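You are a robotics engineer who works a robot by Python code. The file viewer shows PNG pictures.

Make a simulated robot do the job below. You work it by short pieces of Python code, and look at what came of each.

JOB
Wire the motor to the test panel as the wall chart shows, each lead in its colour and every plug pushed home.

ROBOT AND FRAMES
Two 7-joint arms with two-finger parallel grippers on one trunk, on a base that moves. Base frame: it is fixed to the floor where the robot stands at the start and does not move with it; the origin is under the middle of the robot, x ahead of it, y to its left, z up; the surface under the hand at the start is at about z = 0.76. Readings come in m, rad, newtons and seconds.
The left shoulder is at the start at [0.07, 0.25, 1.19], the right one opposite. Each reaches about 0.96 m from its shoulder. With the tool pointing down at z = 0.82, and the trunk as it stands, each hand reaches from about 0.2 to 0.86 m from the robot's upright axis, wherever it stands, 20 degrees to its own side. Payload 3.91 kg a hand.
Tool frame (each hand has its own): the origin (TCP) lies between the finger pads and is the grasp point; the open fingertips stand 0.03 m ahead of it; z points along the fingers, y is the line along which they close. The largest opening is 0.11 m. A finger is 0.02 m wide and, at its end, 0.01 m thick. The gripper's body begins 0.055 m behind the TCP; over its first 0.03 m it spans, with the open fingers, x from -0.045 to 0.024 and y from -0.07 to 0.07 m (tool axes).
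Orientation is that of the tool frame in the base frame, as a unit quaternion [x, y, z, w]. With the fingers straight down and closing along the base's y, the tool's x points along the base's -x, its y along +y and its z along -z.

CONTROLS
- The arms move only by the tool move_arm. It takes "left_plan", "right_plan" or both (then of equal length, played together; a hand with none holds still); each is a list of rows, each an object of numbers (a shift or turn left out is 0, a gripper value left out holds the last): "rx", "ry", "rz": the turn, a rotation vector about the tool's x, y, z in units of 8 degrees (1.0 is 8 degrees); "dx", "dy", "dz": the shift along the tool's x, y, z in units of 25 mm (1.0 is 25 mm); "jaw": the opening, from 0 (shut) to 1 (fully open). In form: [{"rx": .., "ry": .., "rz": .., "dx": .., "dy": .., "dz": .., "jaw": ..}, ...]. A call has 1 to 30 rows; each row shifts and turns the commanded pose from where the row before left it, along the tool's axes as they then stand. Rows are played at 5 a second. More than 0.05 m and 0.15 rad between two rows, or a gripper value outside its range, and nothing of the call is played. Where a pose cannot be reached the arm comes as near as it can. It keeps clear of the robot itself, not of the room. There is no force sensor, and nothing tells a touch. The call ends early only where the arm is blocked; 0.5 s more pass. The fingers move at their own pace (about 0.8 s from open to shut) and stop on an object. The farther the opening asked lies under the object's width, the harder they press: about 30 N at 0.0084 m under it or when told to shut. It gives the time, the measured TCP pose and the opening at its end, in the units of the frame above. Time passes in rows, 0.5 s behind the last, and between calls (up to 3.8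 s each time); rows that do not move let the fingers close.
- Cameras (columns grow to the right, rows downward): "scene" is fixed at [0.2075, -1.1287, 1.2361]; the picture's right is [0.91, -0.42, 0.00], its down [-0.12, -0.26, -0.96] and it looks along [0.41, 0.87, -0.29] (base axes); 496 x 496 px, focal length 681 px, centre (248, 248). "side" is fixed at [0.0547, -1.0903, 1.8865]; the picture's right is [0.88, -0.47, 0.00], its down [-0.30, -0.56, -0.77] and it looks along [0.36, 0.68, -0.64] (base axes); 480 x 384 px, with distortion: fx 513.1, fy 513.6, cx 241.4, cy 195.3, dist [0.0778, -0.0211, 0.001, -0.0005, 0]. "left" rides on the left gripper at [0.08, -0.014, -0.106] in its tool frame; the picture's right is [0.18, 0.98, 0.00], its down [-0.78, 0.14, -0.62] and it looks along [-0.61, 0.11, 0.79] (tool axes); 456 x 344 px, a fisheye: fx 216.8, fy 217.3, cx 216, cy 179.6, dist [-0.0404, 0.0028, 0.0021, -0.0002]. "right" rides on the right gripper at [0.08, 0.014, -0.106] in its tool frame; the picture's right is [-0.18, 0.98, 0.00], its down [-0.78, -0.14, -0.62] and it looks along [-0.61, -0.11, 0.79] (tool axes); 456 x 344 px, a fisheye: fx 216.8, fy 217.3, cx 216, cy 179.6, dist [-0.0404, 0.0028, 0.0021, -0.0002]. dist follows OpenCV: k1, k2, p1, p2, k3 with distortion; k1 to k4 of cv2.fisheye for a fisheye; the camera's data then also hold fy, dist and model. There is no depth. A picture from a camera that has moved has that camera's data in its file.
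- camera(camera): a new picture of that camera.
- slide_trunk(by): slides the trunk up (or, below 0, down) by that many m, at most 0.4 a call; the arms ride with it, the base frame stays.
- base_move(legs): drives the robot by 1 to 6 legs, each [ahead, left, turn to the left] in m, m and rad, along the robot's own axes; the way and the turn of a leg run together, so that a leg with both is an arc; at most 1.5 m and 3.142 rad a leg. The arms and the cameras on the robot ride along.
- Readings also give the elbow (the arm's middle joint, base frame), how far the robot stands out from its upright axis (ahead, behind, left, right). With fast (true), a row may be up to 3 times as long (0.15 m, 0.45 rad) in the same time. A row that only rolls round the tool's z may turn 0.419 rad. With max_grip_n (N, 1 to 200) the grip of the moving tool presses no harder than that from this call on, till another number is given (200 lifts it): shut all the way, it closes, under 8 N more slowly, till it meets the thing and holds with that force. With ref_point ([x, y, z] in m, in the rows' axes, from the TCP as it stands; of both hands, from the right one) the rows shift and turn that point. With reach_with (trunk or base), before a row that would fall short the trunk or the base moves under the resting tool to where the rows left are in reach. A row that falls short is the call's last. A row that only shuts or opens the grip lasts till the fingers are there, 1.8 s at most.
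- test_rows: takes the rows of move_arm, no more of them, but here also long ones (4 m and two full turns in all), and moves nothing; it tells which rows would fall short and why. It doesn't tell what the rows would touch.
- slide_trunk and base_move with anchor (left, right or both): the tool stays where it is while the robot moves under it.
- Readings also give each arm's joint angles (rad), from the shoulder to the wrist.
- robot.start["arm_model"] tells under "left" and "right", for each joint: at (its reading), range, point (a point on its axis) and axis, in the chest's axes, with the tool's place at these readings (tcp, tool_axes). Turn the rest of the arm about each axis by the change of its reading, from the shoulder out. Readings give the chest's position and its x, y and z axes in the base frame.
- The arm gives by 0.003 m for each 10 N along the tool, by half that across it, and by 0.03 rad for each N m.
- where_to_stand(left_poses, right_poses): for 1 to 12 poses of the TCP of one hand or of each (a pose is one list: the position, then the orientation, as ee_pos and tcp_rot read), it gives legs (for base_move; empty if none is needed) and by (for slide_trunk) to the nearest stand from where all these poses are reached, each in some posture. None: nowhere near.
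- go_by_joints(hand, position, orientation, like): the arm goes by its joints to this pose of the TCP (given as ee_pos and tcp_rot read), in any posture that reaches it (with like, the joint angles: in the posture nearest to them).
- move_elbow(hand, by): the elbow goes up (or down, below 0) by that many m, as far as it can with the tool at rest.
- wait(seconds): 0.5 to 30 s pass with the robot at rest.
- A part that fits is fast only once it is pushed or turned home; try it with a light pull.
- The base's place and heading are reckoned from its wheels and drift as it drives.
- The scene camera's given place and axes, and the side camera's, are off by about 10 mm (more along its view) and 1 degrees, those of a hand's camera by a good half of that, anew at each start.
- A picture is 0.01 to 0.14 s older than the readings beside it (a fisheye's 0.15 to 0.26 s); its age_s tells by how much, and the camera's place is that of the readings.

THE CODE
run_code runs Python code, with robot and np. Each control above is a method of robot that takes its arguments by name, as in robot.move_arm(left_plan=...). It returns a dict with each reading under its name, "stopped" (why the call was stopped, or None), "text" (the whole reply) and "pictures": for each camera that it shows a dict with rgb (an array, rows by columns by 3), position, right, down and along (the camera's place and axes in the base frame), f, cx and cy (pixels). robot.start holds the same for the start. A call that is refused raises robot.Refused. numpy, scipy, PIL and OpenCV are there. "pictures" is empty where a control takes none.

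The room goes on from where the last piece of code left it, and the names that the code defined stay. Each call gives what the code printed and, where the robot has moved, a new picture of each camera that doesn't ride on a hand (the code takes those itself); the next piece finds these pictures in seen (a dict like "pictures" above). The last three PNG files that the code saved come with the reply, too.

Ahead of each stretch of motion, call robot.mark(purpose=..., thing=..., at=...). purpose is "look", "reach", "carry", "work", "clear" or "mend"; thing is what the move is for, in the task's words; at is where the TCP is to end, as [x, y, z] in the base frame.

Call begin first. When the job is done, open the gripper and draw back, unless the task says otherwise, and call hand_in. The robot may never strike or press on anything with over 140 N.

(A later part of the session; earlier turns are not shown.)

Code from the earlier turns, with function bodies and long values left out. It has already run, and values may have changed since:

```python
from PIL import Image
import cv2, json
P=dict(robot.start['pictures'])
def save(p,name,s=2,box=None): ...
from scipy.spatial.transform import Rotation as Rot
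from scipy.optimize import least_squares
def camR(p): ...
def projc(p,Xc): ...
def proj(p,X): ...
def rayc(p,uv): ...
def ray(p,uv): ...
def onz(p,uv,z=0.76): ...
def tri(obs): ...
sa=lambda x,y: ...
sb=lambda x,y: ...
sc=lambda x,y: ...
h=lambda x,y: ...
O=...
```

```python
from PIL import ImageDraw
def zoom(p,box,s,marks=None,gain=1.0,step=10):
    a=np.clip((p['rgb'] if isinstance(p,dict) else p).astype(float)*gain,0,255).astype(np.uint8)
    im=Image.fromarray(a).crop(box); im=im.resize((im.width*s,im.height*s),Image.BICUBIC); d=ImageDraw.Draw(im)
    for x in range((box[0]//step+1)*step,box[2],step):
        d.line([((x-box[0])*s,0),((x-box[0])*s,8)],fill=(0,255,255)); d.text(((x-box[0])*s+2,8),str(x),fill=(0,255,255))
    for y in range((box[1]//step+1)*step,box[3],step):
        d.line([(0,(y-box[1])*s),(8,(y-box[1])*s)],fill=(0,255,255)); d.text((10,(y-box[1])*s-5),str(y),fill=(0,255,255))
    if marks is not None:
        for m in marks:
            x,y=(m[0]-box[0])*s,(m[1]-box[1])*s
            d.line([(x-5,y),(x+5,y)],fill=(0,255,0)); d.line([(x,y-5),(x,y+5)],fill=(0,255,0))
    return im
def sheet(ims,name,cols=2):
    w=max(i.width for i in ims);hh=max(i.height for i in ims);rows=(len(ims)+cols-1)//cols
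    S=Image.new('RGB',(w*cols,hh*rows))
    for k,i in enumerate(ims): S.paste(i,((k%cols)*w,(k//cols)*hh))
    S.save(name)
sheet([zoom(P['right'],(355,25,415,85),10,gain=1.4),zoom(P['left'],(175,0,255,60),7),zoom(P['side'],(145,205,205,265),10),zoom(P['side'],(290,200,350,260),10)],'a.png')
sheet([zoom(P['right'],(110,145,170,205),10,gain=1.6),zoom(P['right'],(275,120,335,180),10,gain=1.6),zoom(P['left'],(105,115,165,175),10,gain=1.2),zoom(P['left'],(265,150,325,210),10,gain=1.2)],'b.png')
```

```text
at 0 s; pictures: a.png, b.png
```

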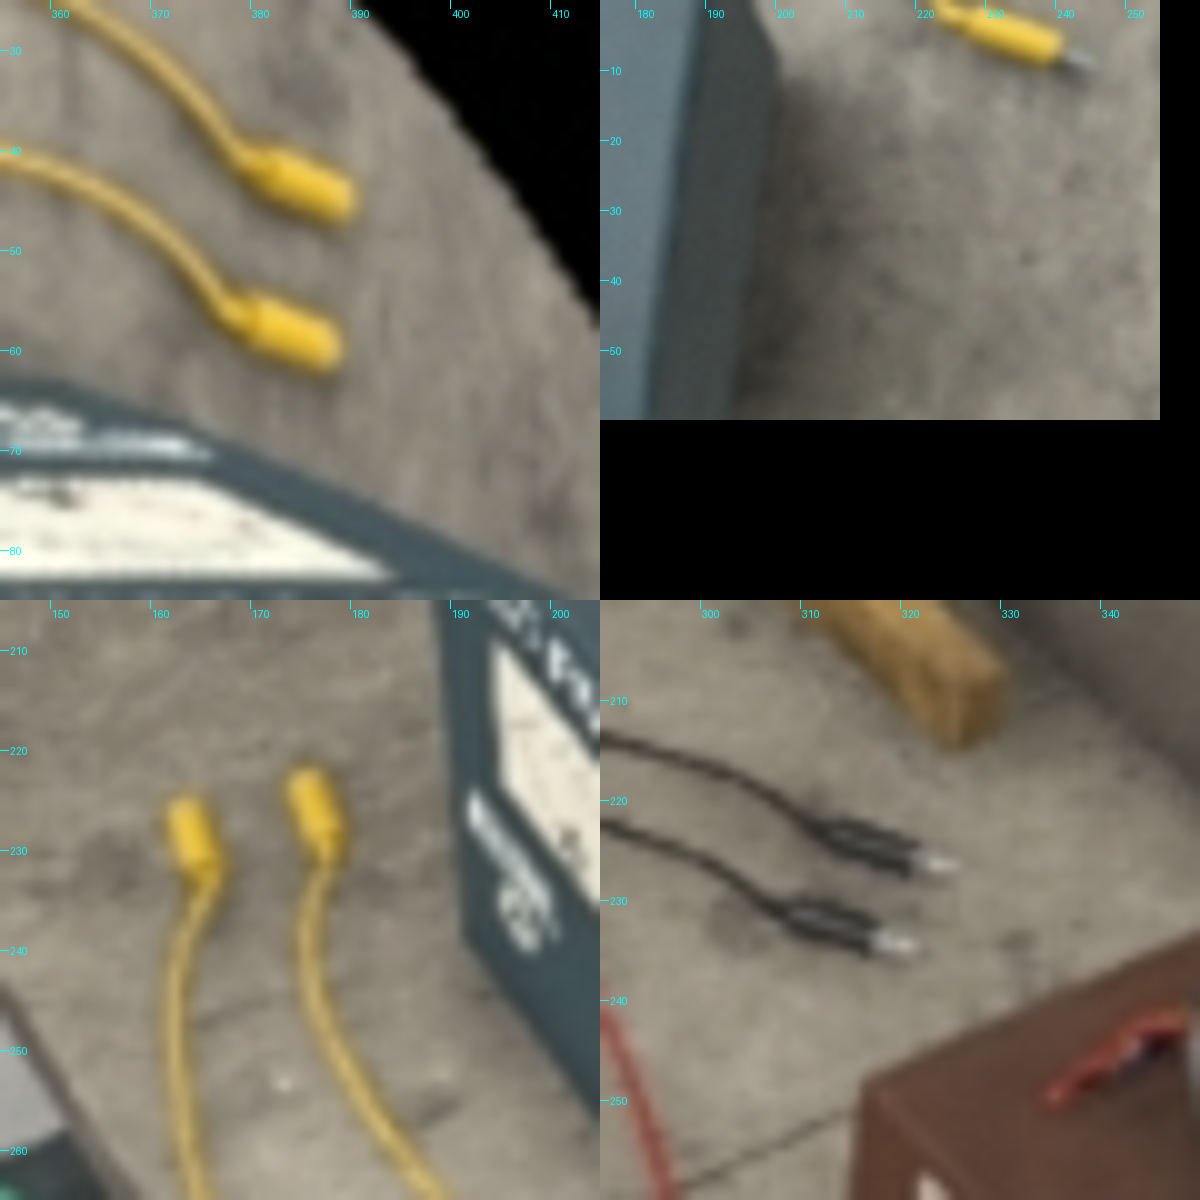

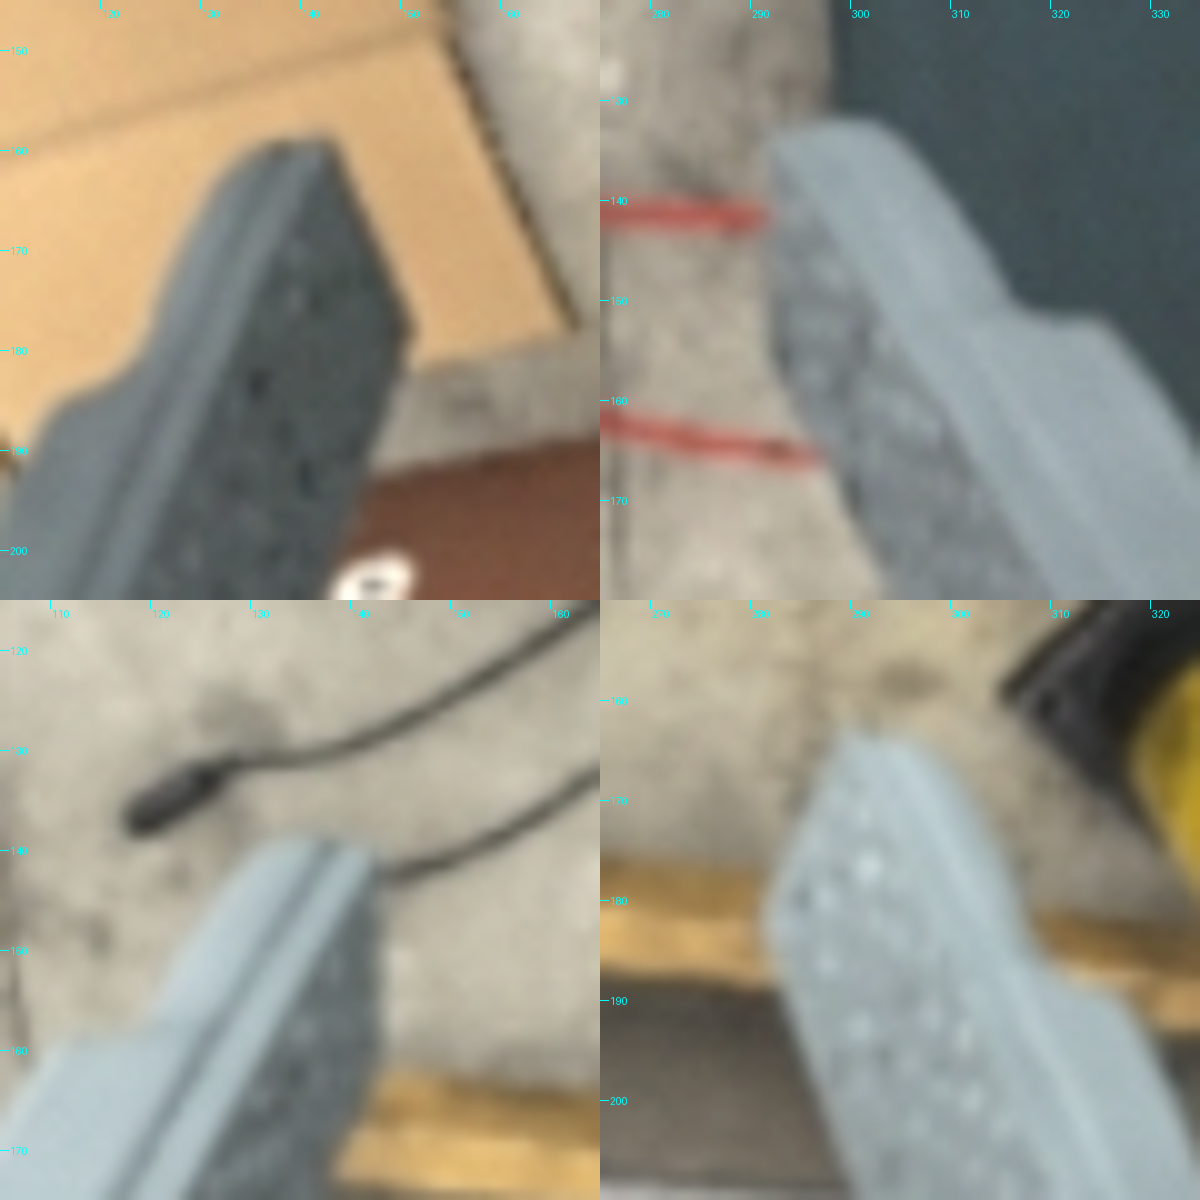

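```python
def pose(r,hand='right'): return np.array(r[hand+'_ee_pos']),Rot.from_quat(r[hand+'_tcp_rot']).as_matrix()
S0=robot.start
# nominal mounts
def nominal(hand):
    s=1 if hand=='right' else -1
    p,R=pose(S0,hand); c=P[hand]
    return R.T@(c['position']-p), R.T@camR(c)
for hd in ['left','right']: print(hd,*nominal(hd))
MN={hd:nominal(hd) for hd in ['left','right']}
VIEWS={} # name -> dict(cam=,p=,R=,pic=)
def addview(name,cam,pic,r=None):
    v=dict(cam=cam,pic=pic)
    if cam in('left','right'): v['p'],v['R']=pose(r,cam)
    VIEWS[name]=v
for c in P: addview(c,c,P[c],S0)
CAL={c:np.zeros(6) for c in P}
def camof(v,cal=None,dv=None):
    cal=CAL if cal is None else cal
    if isinstance(v,str): v=VIEWS[v]
    c=v['cam']; e=cal[c]; q=dict(v['pic'])
    if c in('left','right'):
        t,Rm=MN[c]; t=t+e[:3]; Rm=Rm@Rot.from_rotvec(e[3:]).as_matrix()
        p,R=v['p'],v['R']
        if dv is None: dv=v.get('dv')
        if dv is not None: p=p+dv[:3]; R=Rot.from_rotvec(dv[3:]).as_matrix()@R
        q['position']=p+R@t; R=R@Rm
    else:
        q['position']=P[c]['position']+e[:3]; R=camR(P[c])@Rot.from_rotvec(e[3:]).as_matrix()
    q['right'],q['down'],q['along']=R.T
    return q
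def toolcam(hand='right',cal=None):
    return camof(dict(cam=hand,pic=P[hand],p=np.zeros(3),R=np.eye(3)),cal)
O['y1']={'side':(164.2,228.6),'right':(385.3,43.8)}
O['y2']={'side':(176.6,225.8),'right':(384.0,58.6),'left':(234.2,5.2)}
O['y2tip']={'left':(245.5,9.7)}
del O['y2tip']
O['k1']={'side':(313.1,232.6),'right':(190+987/9,100+822/9),'left':(121.8,135.3)}
O['k2']={'side':(317.3,224.6),'right':(190+1050/9,100+880/9)}
O['r1']['right']=(190+388/9,100+251/9); O['r2']['right']=(190+356/9,100+396/9); del O['r1']['left']
O['F1']['right']=(190+462/9,100+792/9);O['F2']['right']=(190+160/9,100+845/9);O['B2']['right']=(147.3,203.4)
O['pFLb']={'scene':sa(163,727),'side':(191.5,239.3),'left':(200.6,9.5)}
TOOLOBS=[('right',(0.01,-0.055,0.03),(143.0,158.4)),('right',(-0.01,-0.055,0.03),(151.7,177.8)),('right',(0.01,0.055,0.03),(291.6,133.6)),('right',(-0.01,0.055,0.03),(292.0,155.8)),
('left',(0.01,-0.055,0.03),(143.0,140.2)),('left',(-0.01,-0.055,0.03),(143.3,161.5)),('left',(0.01,0.055,0.03),(289.0,163.0)),('left',(-0.01,0.055,0.03),(281.0,182.0))]
pr,Rr=pose(S0,'right')
s5=lambda x,y:(80+x/5,y/5)
KNOWN=[('scene',pr+Rr@[0.01,0.055,0.03],s5(228,980)),('scene',pr+Rr@[-0.01,0.055,0.03],s5(307,975)),('scene',pr+Rr@[0,-0.063,0.03],s5(424,1073))]
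pl,Rl=pose(S0,'left')
KNOWN+=[('side',pl+Rl@[0,-0.063,0.03],(180+440/8,10+920/8)),('side',pl+Rl@[0,0.055,0.03],(180+290/8,10+764/8))]
X3={}
FINE=set()
def BA(verbose=True,extra=None,sv=(0.0004,0.0015)):
    names=[k for k in O if len(O[k])>=2]; cams=list(CAL); hv=[k for k,v in VIEWS.items() if v['cam'] in('left','right') and any(k in O[n] for n in names)]
    for k in names:
        if k not in X3: X3[k]=tri([(camof(c),uv) for c,uv in O[k].items()])[0]
    x0=np.concatenate([CAL[c] for c in cams]+[VIEWS[k].get('dv',np.zeros(6)) for k in hv]+[X3[k] for k in names])
    nc=len(cams)*6; nv=nc+6*len(hv)
    def un(x): return {c:x[6*i:6*i+6] for i,c in enumerate(cams)},{k:x[nc+6*i:nc+6*i+6] for i,k in enumerate(hv)},{k:x[nv+3*i:nv+3*i+3] for i,k in enumerate(names)}
    byv={}
    for k in names:
        for c,uv in O[k].items(): byv.setdefault(c,[]).append((k,uv))
    def f(x,show=False):
        cal,dv,X=un(x); r=[]
        for c in cams:
            s=(0.005,0.008) if c in('left','right') else (0.012,0.017)
            r+=[cal[c][:3]/s[0],cal[c][3:]/s[1]]
        for k in hv: r+=[dv[k][:3]/sv[0],dv[k][3:]/sv[1]]
        for c,l in byv.items():
            q=camof(c,cal,dv.get(c)); e=proj(q,np.array([X[k] for k,_ in l]))-np.array([uv for _,uv in l])
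            w=np.array([0.25 if (k in FINE) else 0.8 for k,_ in l])[:,None]
            r.append((e/w).ravel())
            if show: print(c,' '.join('%s(%.1f,%.1f)'%(k,*ee) for (k,_),ee in zip(l,e)))
        tc={hd:toolcam(hd,cal) for hd in('left','right')}
        for hd,Xt,uv in TOOLOBS:
            e=proj(tc[hd],np.array(Xt))[0]-uv; r.append(e/0.5)
            if show: print('tool',hd,Xt,e.round(1))
        for c,Xw,uv in KNOWN:
            e=proj(camof(c,cal),Xw)[0]-uv; r.append(e/0.8)
            if show: print('known',c,e.round(1))
        if extra: r.append(np.array(extra(X)))
        return np.concatenate(r)
    s=least_squares(f,x0,loss='soft_l1',f_scale=2,x_scale=0.001)
    cal,dv,X=un(s.x); CAL.update(cal); X3.update(X)
    for k in hv: VIEWS[k]['dv']=dv[k]
    if verbose:
        f(s.x,True); C=np.linalg.inv(s.jac.T@s.jac); sd=un(np.sqrt(np.diag(C)))
        for c in cams: print(c,CAL[c],sd[0][c])
        for k in hv: print(k,dv[k])
        for k in names: print(k,X3[k],sd[2][k])
FINE|={'F1','F2','B1','B2'}
def extra(X):
    r=[(X[k][2]-X['F1'][2])/0.0003 for k in('F2','B1','B2')]+[(X['N'][2]-X['L'][2])/0.0003]
    r+=[(X[k][2]-X['r1'][2])/0.001 for k in('r2','y1','y2','k1','k2')]
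    r+=[(X[k][2]-X['r1'][2]+0.0065)/0.001 for k in('pFRb','pFLb','mFLb','mFRb')]
    return r
BA(extra=extra)
```

```text
left [ 0.0804 -0.0156 -0.1053] [[ 0.1763 -0.7756 -0.6062]
 [ 0.9843  0.1378  0.1099]
 [-0.0017 -0.616   0.7877]]
right [ 0.0804  0.0127 -0.1073] [[-0.1764 -0.7757 -0.6059]
 [ 0.9843 -0.1395 -0.108 ]
 [-0.0008 -0.6155  0.7882]]
scene F1(0.1,-0.1) F2(0.1,-0.2) B1(0.0,0.2) B2(-0.1,0.0) N(0.1,-0.2) L(0.2,-0.0) r1(0.0,0.2) r2(-0.1,-0.2) pFRb(0.3,0.1) pFRt(-0.8,0.2) pFLt(-0.4,0.0) pBRt(0.1,-0.0) pBLt(-2.7,0.5) mFLb(0.4,0.1) mFLt(-0.4,0.8) mFRb(0.1,-0.2) mFRt(-0.3,0.0) card(-0.6,0.3) pFLb(0.6,-0.0)
side F1(-0.0,0.0) F2(-0.1,0.2) B1(-0.1,0.0) B2(0.1,-0.2) N(-0.2,-0.2) L(0.3,0.6) r1(0.1,0.0) r2(0.1,0.2) y1(0.5,0.0) y2(0.4,-0.0) k1(0.2,-0.3) k2(-0.2,-0.2) pFLt(-0.4,0.9) mFLb(-0.3,0.0) mFLt(-0.7,0.0) mFRb(-0.2,0.3) mFRt(0.6,-0.1) card(0.8,-0.4) pFLb(0.2,-0.5)
right F1(-0.0,-0.1) F2(0.0,-0.2) B1(0.2,0.2) B2(-0.1,0.1) N(-0.2,-0.2) L(0.5,-0.3) r1(0.2,-0.0) r2(-0.0,0.3) y1(0.3,-0.4) y2(-0.1,-0.2) k1(-0.1,-0.0) k2(-0.2,0.1) pFRb(0.2,-0.3) pFRt(-0.1,0.7) pFLt(0.1,0.9) mFLb(0.2,-0.4) mFLt(0.0,4.0) card(-0.3,0.2)
left r2(0.0,-0.2) y2(0.2,-0.1) k1(0.1,-0.3) pBRt(0.0,-0.1) pBLt(-0.5,1.6) card(0.1,0.4) pFLb(0.1,-1.5)
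tool right (0.01, -0.055, 0.03) [-0.  -0.8]
tool right (-0.01, -0.055, 0.03) [0.3 0.4]
tool right (0.01, 0.055, 0.03) [ 0.1 -0.6]
tool right (-0.01, 0.055, 0.03) [-0.5  0.6]
tool left (0.01, -0.055, 0.03) [ 0.2 -0.8]
tool left (-0.01, -0.055, 0.03) [0. 1.]
tool left (0.01, 0.055, 0.03) [ 0.2 -0.7]
tool left (-0.01, 0.055, 0.03) [-0.5  0.5]
known scene [1.  0.1]
known scene [ 0.1 -0.3]
known scene [-0.1 -0.5]
known side [ 0.2 -1. ]
known side [ 0.  -0.5]
scene [ 0.005  -0.0073 -0.0034  0.01    0.0168  0.007 ] [0.0042 0.0049 0.0038 0.0039 0.0039 0.0043]
right [ 0.0022  0.0003  0.0055 -0.0112  0.0024  0.0103] [0.0008 0.0007 0.0007 0.0049 0.0039 0.0028]
left [ 0.0046 -0.0002  0.0017  0.007   0.001  -0.0019] [0.0008 0.0008 0.0007 0.0052 0.0046 0.0031]
side [-0.0033 -0.0018 -0.0009  0.0005 -0.0038  0.0021] [0.0077 0.0071 0.0077 0.0055 0.0056 0.0037]
right [ 0.0002  0.      0.0002  0.0001 -0.0004 -0.    ]
left [ 0.     -0.      0.0001  0.      0.0003  0.0001]
F1 [ 0.7114 -0.3331  0.8082] [0.0022 0.0014 0.0024]
F2 [ 0.7144 -0.4127  0.8082] [0.0023 0.0015 0.0024]
B1 [ 0.7166 -0.4931  0.8084] [0.0023 0.0017 0.0024]
B2 [ 0.7195 -0.5726  0.8082] [0.0025 0.0021 0.0024]
N [ 0.4497 -0.0566  0.8077] [0.0018 0.0029 0.0026]
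L [ 0.4538 -0.1429  0.8077] [0.0017 0.0025 0.0026]
r1 [ 0.5786 -0.3301  0.766 ] [0.002  0.0017 0.0025]
r2 [ 0.6171 -0.3442  0.7658] [0.0021 0.0017 0.0025]
y1 [0.3907 0.0644 0.7659] [0.0023 0.0035 0.0027]
y2 [0.4299 0.0579 0.766 ] [0.002  0.0022 0.0026]
k1 [ 0.7938 -0.1727  0.766 ] [0.0031 0.0021 0.0026]
k2 [ 0.8249 -0.1483  0.7659] [0.004  0.0029 0.0027]
pFRb [ 0.4583 -0.1878  0.7596] [0.0018 0.0021 0.0026]
pFRt [ 0.4567 -0.1891  0.9563] [0.0013 0.0021 0.0019]
pFLt [ 0.4485 -0.0133  0.9559] [0.0018 0.0049 0.0027]
pBRt [ 0.6142 -0.1811  0.9555] [0.0016 0.0019 0.0017]
pBLt [ 0.6089 -0.0065  0.9513] [0.0023 0.0015 0.0023]
mFLb [ 0.713  -0.2938  0.7597] [0.0028 0.0021 0.0027]
mFLt [ 0.711  -0.2942  0.8449] [0.0027 0.0021 0.0029]
mFRb [ 0.7243 -0.6104  0.7594] [0.0033 0.0028 0.0027]
mFRt [ 0.7201 -0.613   0.8487] [0.0039 0.0037 0.0033]
card [ 0.6808 -0.5126  0.7654] [0.0026 0.0022 0.0029]
pFLb [ 0.4495 -0.0118  0.7592] [0.002  0.0021 0.0025]
at 0 s; pictures: none, as the robot has not moved
```

```python
z9=lambda x,y:(190+x/9,100+y/9)
E={'r1':('right',[z9(278,233),z9(335,244),z9(445,260),z9(488,267)]),'r2':('right',[z9(248,382),z9(302,389),z9(412,403),z9(450,410)]),
'y2':('left',[(245.6,9.7),(240.7,7.6),(227.8,2.9)]),'y2r':('right',[(388.5,60.3),(380,56.9)]),'y1':('right',[(389.8,45.6),(381,42.1)]),'y1s':('side',[(163.2,225.0),(165.2,232)]),'y2s':('side',[(175.5,222.2),(177.6,229.3)]),
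'k1':('side',[(321.8,234.7),(317,233.6),(309,231.6)]),'k2':('side',[(325.8,226.8),(321.2,225.7),(313.2,223.6)])}
for k,(c,l) in E.items():
    X=np.array([onz(camof(c),uv,0.766) for uv in l]); d=X[0]-X[-1]
    print(k,X[:,:2].round(4).tolist(),np.linalg.norm(np.diff(X,axis=0),axis=1),np.degrees(np.arctan2(d[1],d[0])).round(1))
def ortho(q,xr,yr,z=0.763,res=0.001,gain=1):
    xs=np.arange(xr[1],xr[0],-res); ys=np.arange(yr[1],yr[0],-res)
    Y,X=np.meshgrid(ys,xs); uv=proj(q,np.stack([X.ravel(),Y.ravel(),np.full(X.size,z)],1))-0.5
    im=cv2.remap(q['rgb'],uv[:,0].reshape(X.shape).astype(np.float32),uv[:,1].reshape(X.shape).astype(np.float32),cv2.INTER_CUBIC)
    im=Image.fromarray(np.clip(im*float(gain),0,255).astype(np.uint8)); d=ImageDraw.Draw(im)
    st=0.1 if res>=0.0007 else 0.01 if res<0.00025 else 0.05
    for x in np.arange(np.ceil(xr[0]/st)*st,xr[1],st):
        d.line([(0,(xr[1]-x)/res),(10,(xr[1]-x)/res)],fill=(0,255,255)); d.text((12,(xr[1]-x)/res-5),'%.2f'%x,fill=(0,255,255))
    for y in np.arange(np.ceil(yr[0]/st)*st,yr[1],st):
        d.line([((yr[1]-y)/res,0),((yr[1]-y)/res,10)],fill=(0,255,255)); d.text(((yr[1]-y)/res-10,12),'%.2f'%y,fill=(0,255,255))
    return im
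sheet([ortho(camof('left'),(0.28,1.0),(-0.75,0.45)),ortho(camof('right'),(0.28,1.0),(-0.75,0.45),gain=1.3)],'a.png',1)
ortho(camof('side'),(0.28,1.0),(-0.75,0.45)).save('b.png')
```

```text
r1 [[0.5694, -0.3553], [0.5746, -0.3426], [0.5833, -0.3175], [0.5868, -0.3075]] [0.0137 0.0266 0.0106] -110.1
r2 [[0.6076, -0.3694], [0.612, -0.3568], [0.6208, -0.3306], [0.6244, -0.3216]] [0.0134 0.0275 0.0098] -109.3
y2 [[0.4352, 0.0835], [0.4327, 0.0723], [0.4274, 0.0431]] [0.0115 0.0296] 79.2
y2r [[0.4329, 0.075], [0.4276, 0.0437]] [0.0317] 80.5
y1 [[0.394, 0.0799], [0.3898, 0.048]] [0.0322] 82.4
y1s [[0.3927, 0.0822], [0.3864, 0.0492]] [0.0336] 79.2
y2s [[0.4321, 0.0757], [0.4252, 0.042]] [0.0343] 78.6
k1 [[0.8108, -0.194], [0.8005, -0.1829], [0.7836, -0.1637]] [0.0151 0.0256] -48.1
k2 [[0.8426, -0.1706], [0.8327, -0.1595], [0.816, -0.1395]] [0.0148 0.0261] -49.5
at 0 s; pictures: a.png, b.png
```

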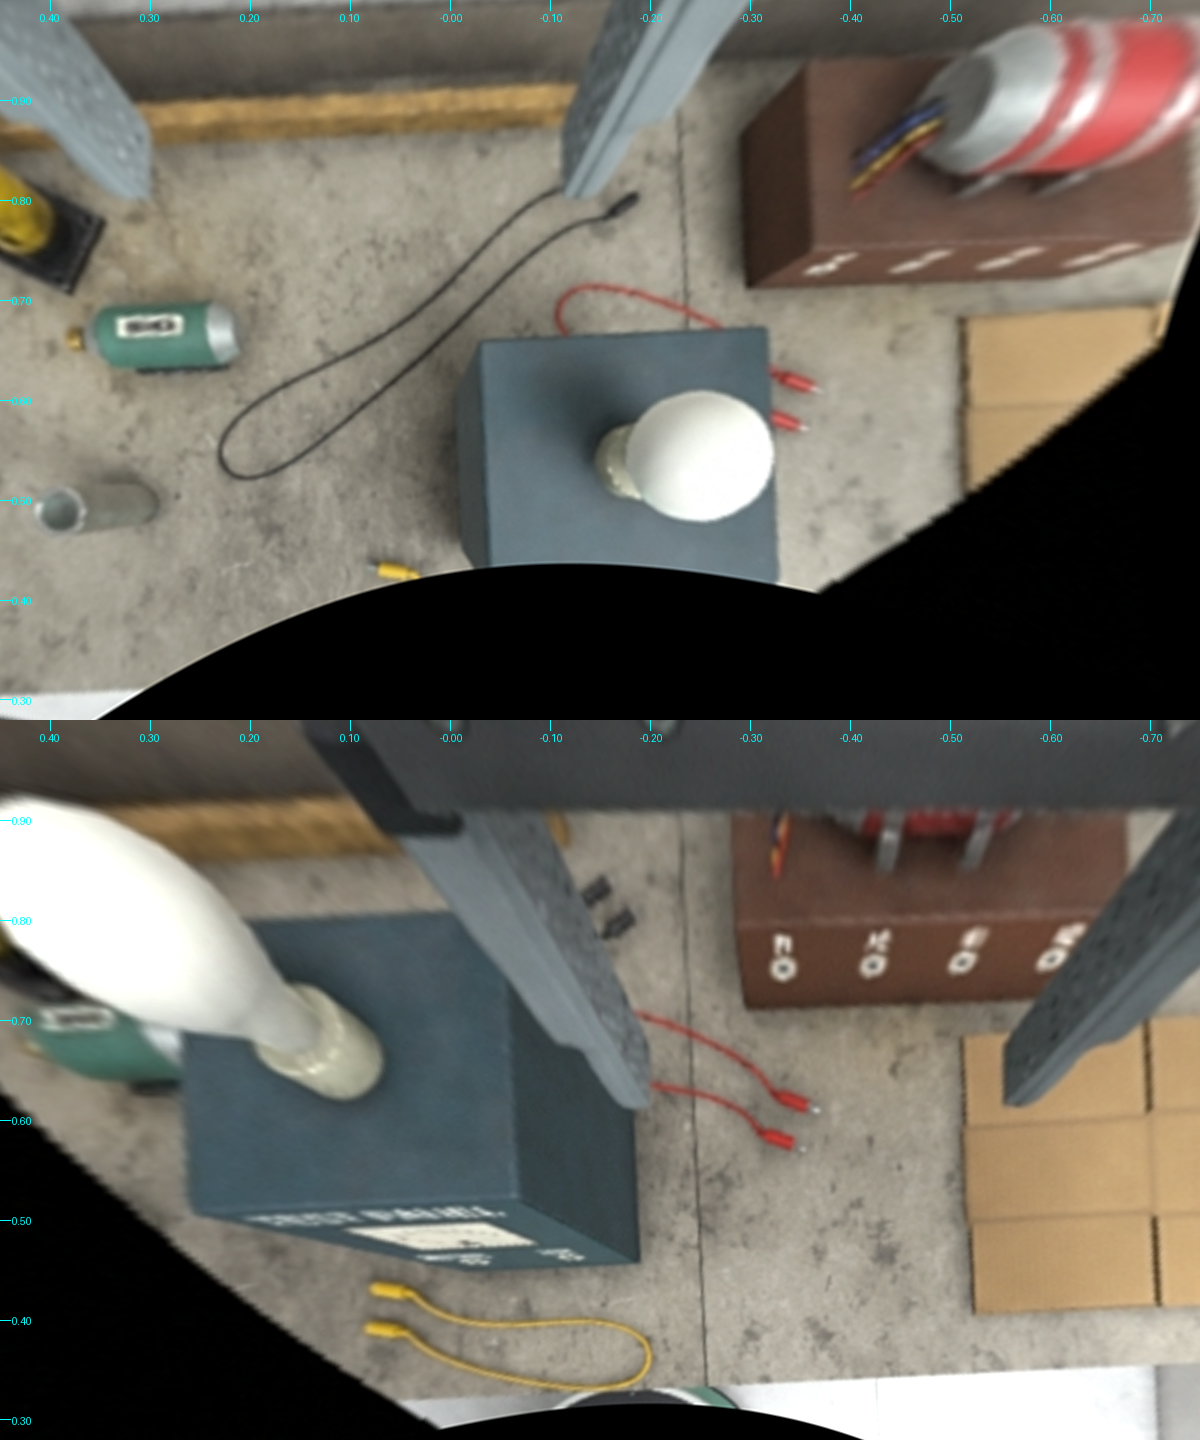

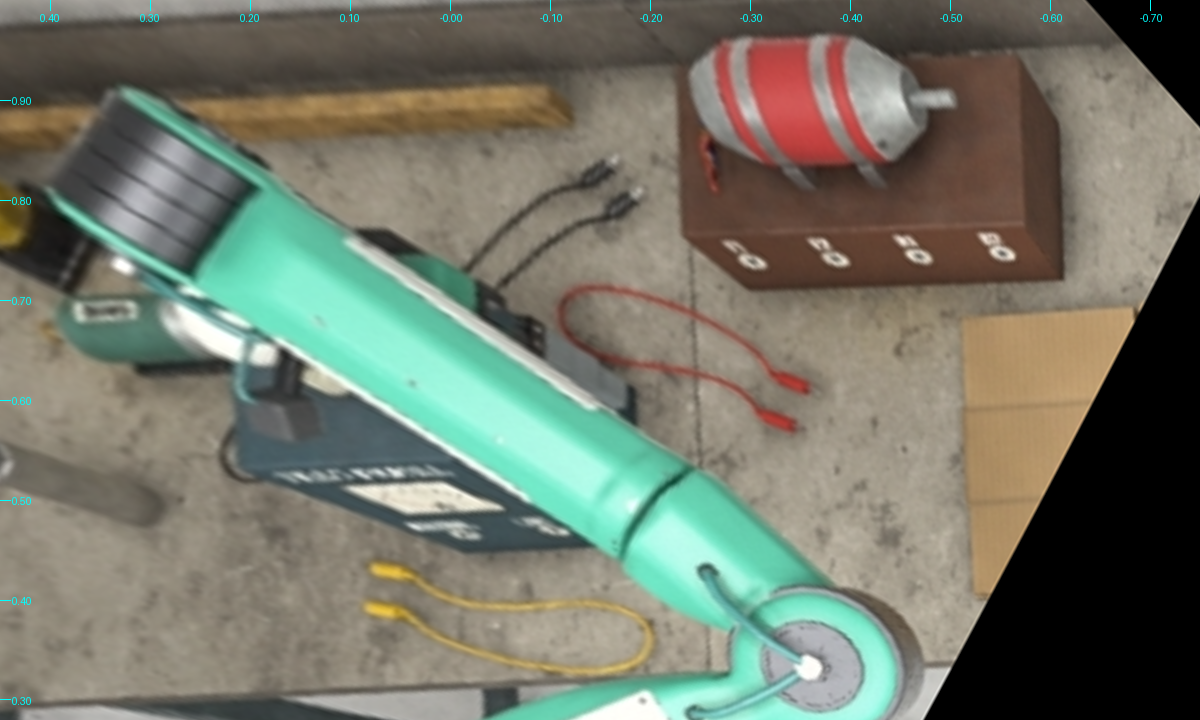

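```python
AM=S0['arm_model']
def fk(q,hand='right',chest=None,all=False):
    m=AM[hand]; R=np.eye(3); t=np.zeros(3); pts=[]; axs=[]
    for i in range(7):
        a=np.array(m['axis'][i]); a=a/np.linalg.norm(a); p=np.array(m['point'][i])
        pts.append(R@p+t); axs.append(R@a)
        Ri=Rot.from_rotvec(a*(q[i]-m['at'][i])).as_matrix(); ti=p-Ri@p
        t=R@ti+t; R=R@Ri
    C=np.array(S0['chest axes']).T; c=np.array(S0['chest position']) if chest is None else np.array(chest)
    c=c+np.array([0.005,0,0])
    T=np.array(m['tool_axes']).T
    pos=C@(R@np.array(m['tcp'])+t)+c; Rt=C@R@T
    if all: return pos,Rt,np.array(pts)@C.T+c,np.array(axs)@C.T
    return pos,Rt
print(fk(S0['right_joint angles']))
R0=np.array([[-1,0,0],[0,1,0],[0,0,-1.]])
def ori(yaw,tilt,roll=0):
    # pin along heading yaw; fingers lean forward by tilt
    return Rot.from_euler('z',yaw,degrees=True).as_matrix()@Rot.from_euler('x',roll,degrees=True).as_matrix()@Rot.from_euler('y',-tilt,degrees=True).as_matrix()@R0
print(ori(0,20))
ZT=0.7595
def grasp_pose(front,yaw,tilt,back=0.025,zc=None):
    d=np.array([np.cos(np.radians(yaw)),np.sin(np.radians(yaw)),0]); R=ori(yaw,tilt)
    c=np.array([front[0],front[1],ZT+0.0005 if zc is None else zc])-back*d
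    return c-R@[0.01,0,0.03],R
def ik(p,R,q0,hand='right',chest=None,elb=None):
    rg=np.array(AM[hand]['range'])
    def f(q):
        a,B,pts,_=fk(q,hand,chest,True)
        r=[(a-p)*100,Rot.from_matrix(B@R.T).as_rotvec()*20,(q-q0)*0.02]
        if elb is not None: r.append([(pts[3][2]-elb)*2])
        return np.concatenate(r)
    s=least_squares(f,np.clip(q0,rg[:,0]+1e-3,rg[:,1]-1e-3),bounds=(rg[:,0],rg[:,1]))
    a,B,pts,_=fk(s.x,hand,chest,True)
    return s.x,np.linalg.norm(a-p),np.linalg.norm(Rot.from_matrix(B@R.T).as_rotvec()),pts
G={'y1':grasp_pose((0.3935,0.079),80,12),'y2new':grasp_pose((0.41,-0.24),90,12),'r2':grasp_pose((0.612,-0.357),-109.3,12),'r1':grasp_pose((0.5746,-0.3426),-112,24),
'k1':grasp_pose((0.802,-0.183),-49,24),'k2':grasp_pose((0.833,-0.159),-49,12)}
for k,t in [('B1',12),('F2',12),('F1',12),('L',24),('N',24),('B2',12)]: G[k]=grasp_pose(X3[k],2,t,zc=0.802)
q0=np.array(S0['right_joint angles']); qf=q0+np.array([0,0,0,0,np.pi,0,np.pi]); qf[5]=-q0[5]
for nm,qq in [('now',q0),('flip',qf)]:
    for k,(p,R) in G.items():
        q,e,er,pts=ik(p,R,qq); print(nm,k,q.round(2),round(e,4),round(er,3),'elbow',pts[3].round(3),'wrist',pts[5].round(3))
def rows_to(p0,R0_,p1,R1,jaw=None):
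    d=R0_.T@(p1-p0)/0.025; w=np.degrees(Rot.from_matrix(R0_.T@R1).as_rotvec())/8
    r=dict(dx=d[0],dy=d[1],dz=d[2],rx=w[0],ry=w[1],rz=w[2]); r={k:float(v) for k,v in r.items()}
    if jaw is not None: r['jaw']=float(jaw)
    return r
p,R=G['y1']
t=robot.test_rows(right_plan=[rows_to(pr,Rr,p+[0,0,0.15],R),rows_to(p+[0,0,0.15],R,p,R)]); print(t)
```

```text
(array([ 0.462 , -0.3472,  1.0851]), array([[-1.    , -0.0007,  0.0034],
       [-0.0007,  1.    , -0.0011],
       [-0.0034, -0.0011, -1.    ]]))
[[-0.9397  0.      0.342 ]
 [ 0.      1.      0.    ]
 [-0.342   0.     -0.9397]]
now y1 [ 0.89  0.3  -1.49  1.96 -2.27  1.48 -2.94] 0.0 0.0 elbow [ 0.376 -0.35   0.945] wrist [0.383 0.019 0.977]
now y2new [ 1.77  0.85 -2.57  2.23 -2.24  0.68 -3.  ] 0.016 0.15 elbow [ 0.343 -0.546  1.226] wrist [ 0.38  -0.278  0.972]
now r2 [ 0.79  0.67 -0.89  1.47 -2.3   1.79 -0.68] 0.0 0.0 elbow [ 0.312 -0.487  0.97 ] wrist [ 0.632 -0.299  0.977]
now r1 [ 0.78  0.62 -0.95  1.53 -2.4   1.98 -0.54] 0.0 0.0 elbow [ 0.319 -0.469  0.959] wrist [ 0.614 -0.245  0.965]
now k1 [ 1.11  0.2  -1.26  0.9  -2.47  1.43 -1.58] 0.0 0.0 elbow [ 0.432 -0.313  1.019] wrist [ 0.733 -0.104  0.965]
now k2 [ 1.22  0.01 -1.26  0.41 -2.2   1.31 -1.85] 0.0 0.0 elbow [ 0.453 -0.235  1.058] wrist [ 0.793 -0.113  0.977]
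now B1 [ 0.94  0.91 -0.97  1.23 -1.99  1.31 -2.96] 0.0 0.0 elbow [ 0.291 -0.556  1.046] wrist [ 0.656 -0.495  1.019]
now F2 [ 0.94  0.85 -1.    1.35 -2.05  1.35 -2.77] 0.0 0.0 elbow [ 0.305 -0.54   1.035] wrist [ 0.653 -0.415  1.019]
now F1 [ 0.96  0.76 -1.05  1.44 -2.11  1.4  -2.61] 0.0 0.0 elbow [ 0.326 -0.515  1.024] wrist [ 0.65  -0.335  1.019]
now L [ 0.67  0.73 -1.23  2.32 -2.67  1.66 -1.83] 0.0 0.0 elbow [ 0.272 -0.504  0.95 ] wrist [ 0.349 -0.147  1.007]
now N [ 0.76  0.49 -1.35  2.23 -2.69  1.78 -1.71] 0.0 0.0 elbow [ 0.326 -0.422  0.928] wrist [ 0.344 -0.06   1.007]
now B2 [ 1.39  1.   -1.77  1.1  -1.57  1.   -3.  ] 0.0057 0.062 elbow [ 0.303 -0.576  1.144] wrist [ 0.652 -0.561  1.019]
flip y1 [ 0.89  0.3  -1.49  1.96  0.88 -1.49  0.2 ] 0.0 0.0 elbow [ 0.376 -0.35   0.945] wrist [0.383 0.019 0.977]
flip y2new [ 0.66  1.11 -1.17  2.16  1.14 -1.25 -0.59] 0.0 0.0 elbow [ 0.201 -0.6    1.04 ] wrist [ 0.41  -0.301  0.977]
flip r2 [ 0.79  0.67 -0.89  1.47  0.84 -1.79  2.46] 0.0 0.0 elbow [ 0.312 -0.487  0.97 ] wrist [ 0.632 -0.3    0.977]
flip r1 [ 0.78  0.62 -0.95  1.53  0.74 -1.98  2.6 ] 0.0 0.0 elbow [ 0.319 -0.469  0.959] wrist [ 0.614 -0.245  0.965]
flip k1 [ 1.11  0.2  -1.26  0.9   0.67 -1.43  1.57] 0.0 0.0 elbow [ 0.432 -0.313  1.019] wrist [ 0.733 -0.104  0.965]
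flip k2 [ 1.22  0.01 -1.25  0.41  0.94 -1.31  1.3 ] 0.0 0.0 elbow [ 0.453 -0.235  1.058] wrist [ 0.793 -0.113  0.977]
flip B1 [ 0.94  0.91 -0.97  1.23  1.16 -1.31  0.19] 0.0 0.0 elbow [ 0.291 -0.556  1.046] wrist [ 0.656 -0.495  1.019]
flip F2 [ 0.94  0.85 -1.    1.35  1.09 -1.35  0.37] 0.0 0.0 elbow [ 0.305 -0.54   1.035] wrist [ 0.653 -0.415  1.019]
flip F1 [ 0.96  0.76 -1.05  1.44  1.03 -1.4   0.53] 0.0 0.0 elbow [ 0.326 -0.515  1.024] wrist [ 0.65  -0.335  1.019]
flip L [ 0.67  0.73 -1.23  2.32  0.47 -1.66  1.31] 0.0 0.0 elbow [ 0.272 -0.504  0.95 ] wrist [ 0.349 -0.147  1.007]
flip N [ 0.76  0.49 -1.35  2.23  0.45 -1.78  1.43] 0.0 0.0 elbow [ 0.326 -0.422  0.928] wrist [ 0.345 -0.06   1.007]
flip B2 [ 0.97  0.92 -0.95  1.03  1.21 -1.28 -0.02] 0.0 0.0 elbow [ 0.29  -0.561  1.055] wrist [ 0.659 -0.575  1.019]
{'stopped': None, 'text': 'every row is in reach', 'every row is in reach': '', 'pictures': {}}
at 0 s; pictures: scene, side
```

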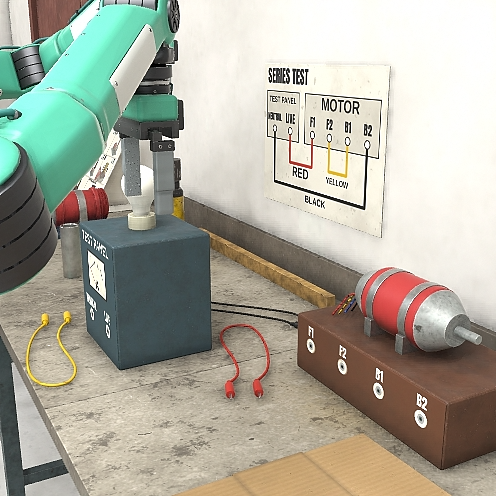

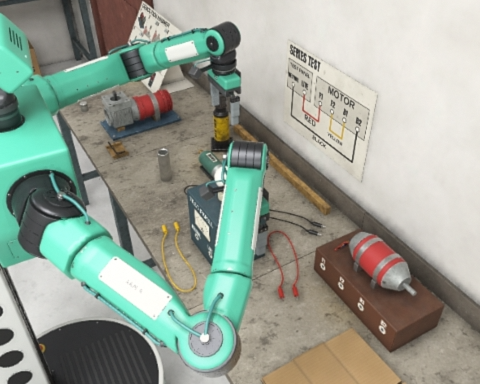

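```python
print('bulb',tri([(camof('scene'),(331/2.4,437/2.4)),(camof('left'),(100,43)),(camof('right'),(412,166))]))
print('motor foot',tri([(camof('scene'),sb(850,233)),(camof('side'),sc(868,487))]), tri([(camof('scene'),sb(1008,322)),(camof('side'),sc(933,553))]))
print('shaft end',tri([(camof('scene'),(1148/2.4,816/2.4)),(camof('side'),sc(1097,572))]))
def sdbox(X,c,hs,yaw=0):
    Rz=Rot.from_euler('z',yaw,degrees=True).as_matrix(); q=np.abs((X-c)@Rz)-hs
    return np.linalg.norm(np.maximum(q,0),axis=1)+np.minimum(q.max(1),0)
def sdseg(X,a,b,r):
    a=np.array(a);b=np.array(b);t=np.clip((X-a)@(b-a)/((b-a)@(b-a)+1e-12),0,1); return np.linalg.norm(X-a-t[:,None]*(b-a),axis=1)-r
OBS={'panel':lambda X:sdbox(X,np.array([0.532,-0.096,0.858]),np.array([0.08,0.088,0.099]),2.7),
'bulb':lambda X:sdseg(X,(0.532,-0.096,0.96),(0.532,-0.096,1.03),0.033),
'mbox':lambda X:sdbox(X,np.array([0.793,-0.450,0.803]),np.array([0.077,0.16,0.045]),2.0),
'motor':lambda X:sdseg(X,(0.79,-0.39,0.905),(0.795,-0.51,0.905),0.05),
'table':lambda X:sdbox(X,np.array([0.68,0,0.73]),np.array([0.35,1.2,0.0295]),2.0),
'can':lambda X:sdseg(X,(0.495,0.31,0.76),(0.495,0.31,0.86),0.025),
'lhand':lambda X:np.minimum.reduce([sdbox(X,np.array([0.606,0.05,1.2]),np.array([0.03,0.075,0.072])),sdseg(X,(0.606,0.05,1.25),(0.606,0.05,1.35),0.05),sdseg(X,(0.606,0.05,1.29),(0.52,0.035,1.275),0.025),sdseg(X,(0.606,0.05,1.35),(0.457,0.355,1.196),0.045)]),
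'trunk':lambda X:sdbox(X,np.array([0.0,0,1.0]),np.array([0.14,0.17,0.5]))}
def boxpts(x,y,z,n=(3,5,3)):
    return np.array(np.meshgrid(np.linspace(*x,n[0]),np.linspace(*y,n[1]),np.linspace(*z,n[2]))).reshape(3,-1).T
def handpts(w=0.03):
    return {'finger':np.vstack([boxpts((-.01,.01),(s*w/2,s*(w/2+.012)),(-0.055,0.03),(2,2,6)) for s in(1,-1)]),
    'body':boxpts((-.024,.024),(-.07,.07),(-.112,-.055),(3,15,4)),'block':boxpts((-.045,-.02),(-.03,.03),(-.11,-.055)),'cam':boxpts((.065,.115),(-.006,.036),(-.145,-.09))}
def clear(p,R,pts=None,w=0.03,skip=()):
    parts={k:(v@R.T+p,0) for k,v in handpts(w).items()}
    parts['flange']=(np.array([[0,0,z] for z in(-.12,-.14,-.16)])@R.T+p,0.035)
    parts['wrist']=(np.array([[0,0,-.19]])@R.T+p,0.052)
    if pts is not None:
        parts['fore']=(np.linspace(pts[3],pts[5],25),0.043); parts['elbow']=(pts[3:4],0.07); parts['upper']=(np.linspace(pts[2],pts[3],10)[3:],0.055)
    out=[]
    for k,(X,r) in parts.items():
        for o,f in OBS.items():
            if (k,o) not in skip: out.append((round(float(f(X).min()-r),3),k,o))
    return sorted(out)[:3]
for k,(p,R) in G.items():
    q,e,er,pts=ik(p,R,qf); print(k,clear(p,R,pts,skip=[('finger','table')]))
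def simj(qa,qb,n=13,show=True):
    pa=fk(qa)[0];pb=fk(qb)[0]; out=[]
    for s in np.linspace(0,1,n):
        q=qa+(qb-qa)*s; p,R,pts,_=fk(q,all=True); dev=sdseg(p[None],pa,pb,0)[0]; c=clear(p,R,pts,0.11)
        out.append((dev,c[0][0]))
        if show: print(round(s,2),p.round(3),R[:,2].round(2),'dev',round(dev,3),c[:2])
    return np.array(out)
p,R=G['y1']
for tgt,yaw in [(p+[0,0,0.15],80),(np.array([0.36,-0.1,1.0]),70),(np.array([0.37,-0.03,1.02]),80)]:
    qb=ik(tgt,ori(yaw,12),qf)[0]; print(tgt,qb); simj(q0,qb)
```

```text
bulb (array([ 0.5304, -0.0963,  1.0299]), [array([1.6, 1.6]), array([-0.5, -1.4]), array([1.8, 0.6])])
motor foot (array([ 0.7546, -0.4202,  0.8489]), [array([ 0.5, -0.1]), array([-0.3,  0. ])]) (array([ 0.7582, -0.4838,  0.8474]), [array([-0.2,  0. ]), array([ 0.1, -0. ])])
shaft end (array([ 0.806 , -0.5675,  0.8917]), [array([-0.2,  0. ]), array([0.1, 0. ])])
y1 [(0.011, 'body', 'panel'), (0.023, 'wrist', 'panel'), (0.025, 'fore', 'panel')]
y2new [(0.044, 'block', 'panel'), (0.061, 'finger', 'panel'), (0.062, 'body', 'panel')]
r2 [(0.015, 'body', 'mbox'), (0.041, 'cam', 'mbox'), (0.049, 'cam', 'panel')]
r1 [(0.013, 'wrist', 'panel'), (0.017, 'cam', 'panel'), (0.022, 'fore', 'panel')]
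k1 [(-0.014, 'fore', 'panel'), (0.045, 'fore', 'bulb'), (0.062, 'cam', 'panel')]
k2 [(0.018, 'fore', 'panel'), (0.028, 'fore', 'bulb'), (0.042, 'elbow', 'panel')]
B1 [(0.006, 'finger', 'mbox'), (0.017, 'block', 'motor'), (0.038, 'body', 'motor')]
F2 [(0.006, 'finger', 'mbox'), (0.016, 'block', 'motor'), (0.037, 'body', 'motor')]
F1 [(0.006, 'finger', 'mbox'), (0.022, 'block', 'motor'), (0.037, 'body', 'motor')]
L [(0.007, 'finger', 'panel'), (0.009, 'block', 'panel'), (0.028, 'body', 'panel')]
N [(0.007, 'finger', 'panel'), (0.009, 'block', 'panel'), (0.028, 'body', 'panel')]
B2 [(0.006, 'finger', 'mbox'), (0.023, 'block', 'motor'), (0.038, 'body', 'motor')]
[0.3898 0.0579 0.9414] [ 1.0814  0.2463 -1.3069  2.1123  1.1429 -1.717   0.3259]
0.0 [ 0.462 -0.347  1.085] [ 0. -0. -1.] dev 0.0 [(0.135, 'finger', 'panel'), (0.162, 'finger', 'bulb')]
0.08 [ 0.459 -0.247  1.082] [-0.07  0.38 -0.92] dev 0.033 [(0.077, 'finger', 'bulb'), (0.116, 'finger', 'panel')]
0.17 [ 0.444 -0.159  1.107] [-0.18  0.69 -0.7 ] dev 0.084 [(0.077, 'finger', 'bulb'), (0.089, 'finger', 'panel')]
0.25 [ 0.432 -0.09   1.152] [-0.26  0.89 -0.38] dev 0.149 [(0.098, 'block', 'bulb'), (0.099, 'finger', 'lhand')]
0.33 [ 0.436 -0.043  1.202] [-0.25  0.97 -0.03] dev 0.213 [(0.037, 'finger', 'lhand'), (0.076, 'body', 'lhand')]
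0.42 [ 0.46  -0.012  1.24 ] [-0.11  0.96  0.24] dev 0.261 [(-0.001, 'finger', 'lhand'), (0.049, 'body', 'lhand')]
0.5 [0.497 0.013 1.251] [0.11 0.92 0.37] dev 0.288 [(-0.003, 'finger', 'lhand'), (0.02, 'body', 'lhand')]
0.58 [0.533 0.038 1.23 ] [0.34 0.88 0.32] dev 0.292 [(-0.014, 'finger', 'lhand'), (0.009, 'body', 'lhand')]
0.67 [0.554 0.064 1.178] [0.51 0.85 0.1 ] dev 0.271 [(-0.014, 'finger', 'lhand'), (0.012, 'body', 'lhand')]
0.75 [0.548 0.086 1.109] [ 0.56  0.8  -0.21] dev 0.225 [(-0.027, 'finger', 'lhand'), (-0.007, 'cam', 'bulb')]
0.83 [0.512 0.096 1.036] [ 0.46  0.7  -0.55] dev 0.158 [(0.008, 'cam', 'bulb'), (0.037, 'cam', 'panel')]
0.92 [0.454 0.087 0.976] [ 0.26  0.5  -0.83] dev 0.079 [(0.038, 'cam', 'panel'), (0.065, 'fore', 'bulb')]
1.0 [0.39  0.058 0.941] [ 0.04  0.2  -0.98] dev 0.0 [(0.04, 'body', 'panel'), (0.044, 'finger', 'panel')]
[ 0.36 -0.1   1.  ] [ 1.0416  0.6287 -1.0433  2.4638  1.3428 -1.8265  0.4368]
0.0 [ 0.462 -0.347  1.085] [ 0. -0. -1.] dev 0.0 [(0.135, 'finger', 'panel'), (0.162, 'finger', 'bulb')]
0.08 [ 0.45  -0.253  1.089] [-0.05  0.38 -0.92] dev 0.04 [(0.088, 'finger', 'bulb'), (0.124, 'finger', 'panel')]
0.17 [ 0.426 -0.171  1.121] [-0.15  0.7  -0.7 ] dev 0.094 [(0.1, 'finger', 'bulb'), (0.108, 'finger', 'panel')]
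0.25 [ 0.406 -0.112  1.174] [-0.23  0.9  -0.37] dev 0.161 [(0.114, 'finger', 'lhand'), (0.138, 'block', 'bulb')]
0.33 [ 0.402 -0.078  1.231] [-0.21  0.98 -0.02] dev 0.227 [(0.071, 'finger', 'lhand'), (0.128, 'body', 'lhand')]
0.42 [ 0.42  -0.061  1.276] [-0.08  0.96  0.26] dev 0.276 [(0.044, 'finger', 'lhand'), (0.113, 'body', 'lhand')]
0.5 [ 0.454 -0.054  1.294] [0.15 0.91 0.4 ] dev 0.301 [(0.029, 'finger', 'lhand'), (0.101, 'body', 'lhand')]
0.58 [ 0.49  -0.047  1.277] [0.4  0.85 0.35] dev 0.299 [(0.033, 'finger', 'lhand'), (0.091, 'body', 'lhand')]
0.67 [ 0.513 -0.039  1.229] [0.58 0.8  0.13] dev 0.273 [(0.032, 'finger', 'lhand'), (0.093, 'body', 'bulb')]
0.75 [ 0.509 -0.033  1.162] [ 0.63  0.75 -0.2 ] dev 0.226 [(0.01, 'finger', 'lhand'), (0.063, 'cam', 'bulb')]
0.83 [ 0.476 -0.038  1.091] [ 0.53  0.65 -0.54] dev 0.159 [(0.033, 'finger', 'lhand'), (0.055, 'finger', 'bulb')]
0.92 [ 0.421 -0.059  1.033] [ 0.31  0.47 -0.82] dev 0.08 [(0.014, 'finger', 'bulb'), (0.054, 'body', 'bulb')]
1.0 [ 0.36 -0.1   1.  ] [ 0.07  0.2  -0.98] dev 0.0 [(0.029, 'finger', 'panel'), (0.071, 'finger', 'bulb')]
[ 0.37 -0.03  1.02] [ 1.137   0.4152 -1.1014  2.3299  1.3741 -1.8462  0.3663]
0.0 [ 0.462 -0.347  1.085] [ 0. -0. -1.] dev 0.0 [(0.135, 'finger', 'panel'), (0.162, 'finger', 'bulb')]
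0.08 [ 0.453 -0.247  1.09 ] [-0.05  0.39 -0.92] dev 0.031 [(0.084, 'finger', 'bulb'), (0.126, 'finger', 'panel')]
0.17 [ 0.431 -0.161  1.126] [-0.17  0.71 -0.68] dev 0.08 [(0.102, 'finger', 'bulb'), (0.109, 'finger', 'panel')]
0.25 [ 0.413 -0.099  1.183] [-0.25  0.91 -0.34] dev 0.146 [(0.096, 'finger', 'lhand'), (0.13, 'body', 'lhand')]
0.33 [ 0.412 -0.061  1.243] [-0.24  0.97  0.02] dev 0.213 [(0.049, 'finger', 'lhand'), (0.107, 'body', 'lhand')]
0.42 [ 0.432 -0.04   1.29 ] [-0.1   0.95  0.3 ] dev 0.266 [(0.021, 'finger', 'lhand'), (0.087, 'body', 'lhand')]
0.5 [ 0.467 -0.026  1.308] [0.12 0.89 0.43] dev 0.294 [(-0.003, 'finger', 'lhand'), (0.067, 'body', 'lhand')]
0.58 [ 0.504 -0.01   1.292] [0.37 0.85 0.37] dev 0.296 [(0.0, 'finger', 'lhand'), (0.051, 'body', 'lhand')]
0.67 [0.525 0.009 1.244] [0.54 0.83 0.14] dev 0.271 [(0.003, 'finger', 'lhand'), (0.053, 'body', 'lhand')]
0.75 [0.519 0.024 1.177] [ 0.57  0.8  -0.19] dev 0.223 [(-0.006, 'finger', 'lhand'), (0.032, 'body', 'lhand')]
0.83 [0.483 0.027 1.108] [ 0.46  0.7  -0.54] dev 0.154 [(0.021, 'finger', 'lhand'), (0.045, 'cam', 'bulb')]
0.92 [0.428 0.009 1.051] [ 0.25  0.51 -0.82] dev 0.077 [(0.065, 'body', 'bulb'), (0.067, 'finger', 'bulb')]
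1.0 [ 0.37 -0.03  1.02] [ 0.04  0.2  -0.98] dev 0.0 [(0.035, 'finger', 'panel'), (0.074, 'finger', 'bulb')]
at 0 s; pictures: none, as the robot has not moved
```

```python
from scipy.optimize import minimize
import time
pg,Rg=G['y1']; ppre=pg+np.array([-0.012,0,0.10])
qpre=ik(ppre,Rg,qf,elb=1.02)[0]; print(qpre)
def legs(qm,n=9):
    L=0;W=0;cl=1;dev=0;pa=fk(q0)[0];pb=fk(qm)[0];last=None;zmin=9
    for s in np.linspace(0,1,n):
        p,R,pts,_=fk(q0+(qm-q0)*s,all=True); dev=max(dev,sdseg(p[None],pa,pb,0)[0]); zmin=min(zmin,p[2])
        cl=min(cl,clear(p,R,pts,0.11)[0][0])
        if last is not None: L+=np.linalg.norm(p-last[0]); W+=np.linalg.norm(Rot.from_matrix(R@last[1].T).as_rotvec())
        last=(p,R)
    L+=np.linalg.norm(ppre-last[0]); W+=np.linalg.norm(Rot.from_matrix(Rg@last[1].T).as_rotvec())
    return L,W,cl,dev,min(pa[2],pb[2])-zmin
def cost(qm):
    L,W,cl,dev,sink=legs(qm)
    return L+0.1*W+0.06*np.sum((qm-qpre)[:4]**2)+0.1*(qm[4]-qpre[4])**2+0.1*(qm[6]-qpre[6])**2+8*max(0,0.06-cl)+8*max(0,dev-0.165)+8*max(0,sink-0.03)+3*max(0,qm[5]+0.45)+3*max(0,qm[3]-2.4)
t0=time.time()
x=np.array([1.2,0.8,-1.6,2.3,1.0,-0.45,0.2])
s=minimize(cost,x,method='Nelder-Mead',options=dict(maxfev=1200,initial_simplex=np.vstack([x,x+0.2*np.eye(7)])))
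qm=s.x; print(time.time()-t0,qm,legs(qm)); simj(q0,qm); print(fk(qm,all=True)[2]); simj(qm,qpre,7)
```

```text
[ 1.1176  0.2814 -1.4861  2.107   1.0931 -1.5525  0.3684]
70.7685079574585 [ 1.6289  0.6669 -1.699   2.3999  0.9206 -0.4739  0.0377] (np.float64(0.8011030180056543), np.float64(5.74861128596778), 0.06, np.float64(0.1591257460300336), np.float64(-2.220446049250313e-16))
0.0 [ 0.462 -0.347  1.085] [ 0. -0. -1.] dev 0.0 [(0.135, 'finger', 'panel'), (0.162, 'finger', 'bulb')]
0.08 [ 0.447 -0.274  1.083] [-0.08  0.25 -0.97] dev 0.002 [(0.102, 'finger', 'bulb'), (0.112, 'finger', 'panel')]
0.17 [ 0.42  -0.207  1.094] [-0.2   0.47 -0.86] dev 0.017 [(0.088, 'finger', 'bulb'), (0.11, 'finger', 'panel')]
0.25 [ 0.391 -0.15   1.118] [-0.34  0.64 -0.69] dev 0.047 [(0.118, 'finger', 'bulb'), (0.123, 'block', 'bulb')]
0.33 [ 0.364 -0.104  1.149] [-0.45  0.75 -0.48] dev 0.082 [(0.128, 'block', 'bulb'), (0.146, 'body', 'bulb')]
0.42 [ 0.347 -0.067  1.184] [-0.5   0.83 -0.26] dev 0.117 [(0.124, 'body', 'lhand'), (0.126, 'finger', 'lhand')]
0.5 [ 0.342 -0.037  1.214] [-0.48  0.88 -0.06] dev 0.143 [(0.104, 'body', 'lhand'), (0.11, 'finger', 'lhand')]
0.58 [ 0.348 -0.01   1.233] [-0.4   0.91  0.09] dev 0.158 [(0.095, 'cam', 'lhand'), (0.096, 'body', 'lhand')]
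0.67 [0.361 0.015 1.236] [-0.27  0.95  0.15] dev 0.157 [(0.061, 'cam', 'lhand'), (0.107, 'body', 'lhand')]
0.75 [0.377 0.037 1.221] [-0.12  0.99  0.12] dev 0.139 [(0.061, 'cam', 'lhand'), (0.109, 'body', 'lhand')]
0.83 [0.389 0.054 1.187] [ 0.01  1.   -0.01] dev 0.105 [(0.075, 'cam', 'lhand'), (0.076, 'cam', 'bulb')]
0.92 [0.392 0.06  1.139] [ 0.1   0.97 -0.21] dev 0.058 [(0.055, 'cam', 'bulb'), (0.086, 'body', 'lhand')]
1.0 [0.384 0.051 1.082] [ 0.12  0.88 -0.46] dev 0.0 [(0.06, 'cam', 'bulb'), (0.079, 'cam', 'panel')]
[[ 0.0744 -0.1754  1.189 ]
 [ 0.0744 -0.251   1.189 ]
 [ 0.1685 -0.3252  1.1945]
 [ 0.4005 -0.4829  1.2054]
 [ 0.4013 -0.3634  1.1933]
 [ 0.3612 -0.1162  1.1692]
 [ 0.3679 -0.0677  1.1441]]
0.0 [0.384 0.051 1.082] [ 0.12  0.88 -0.46] dev 0.0 [(0.06, 'cam', 'bulb'), (0.079, 'cam', 'panel')]
0.17 [0.399 0.058 1.045] [ 0.16  0.8  -0.57] dev 0.017 [(0.061, 'cam', 'bulb'), (0.061, 'cam', 'panel')]
0.33 [0.407 0.062 1.008] [ 0.18  0.71 -0.68] dev 0.027 [(0.045, 'cam', 'panel'), (0.07, 'cam', 'bulb')]
0.5 [0.409 0.064 0.973] [ 0.18  0.6  -0.78] dev 0.029 [(0.041, 'cam', 'panel'), (0.06, 'body', 'panel')]
0.67 [0.404 0.063 0.941] [ 0.15  0.47 -0.87] dev 0.025 [(0.038, 'body', 'panel'), (0.05, 'finger', 'panel')]
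0.83 [0.393 0.061 0.914] [ 0.1   0.34 -0.93] dev 0.015 [(0.024, 'body', 'panel'), (0.038, 'finger', 'panel')]
1.0 [0.378 0.058 0.891] [ 0.04  0.2  -0.98] dev 0.0 [(0.021, 'body', 'panel'), (0.038, 'finger', 'panel')]
at 0 s; pictures: none, as the robot has not moved
```

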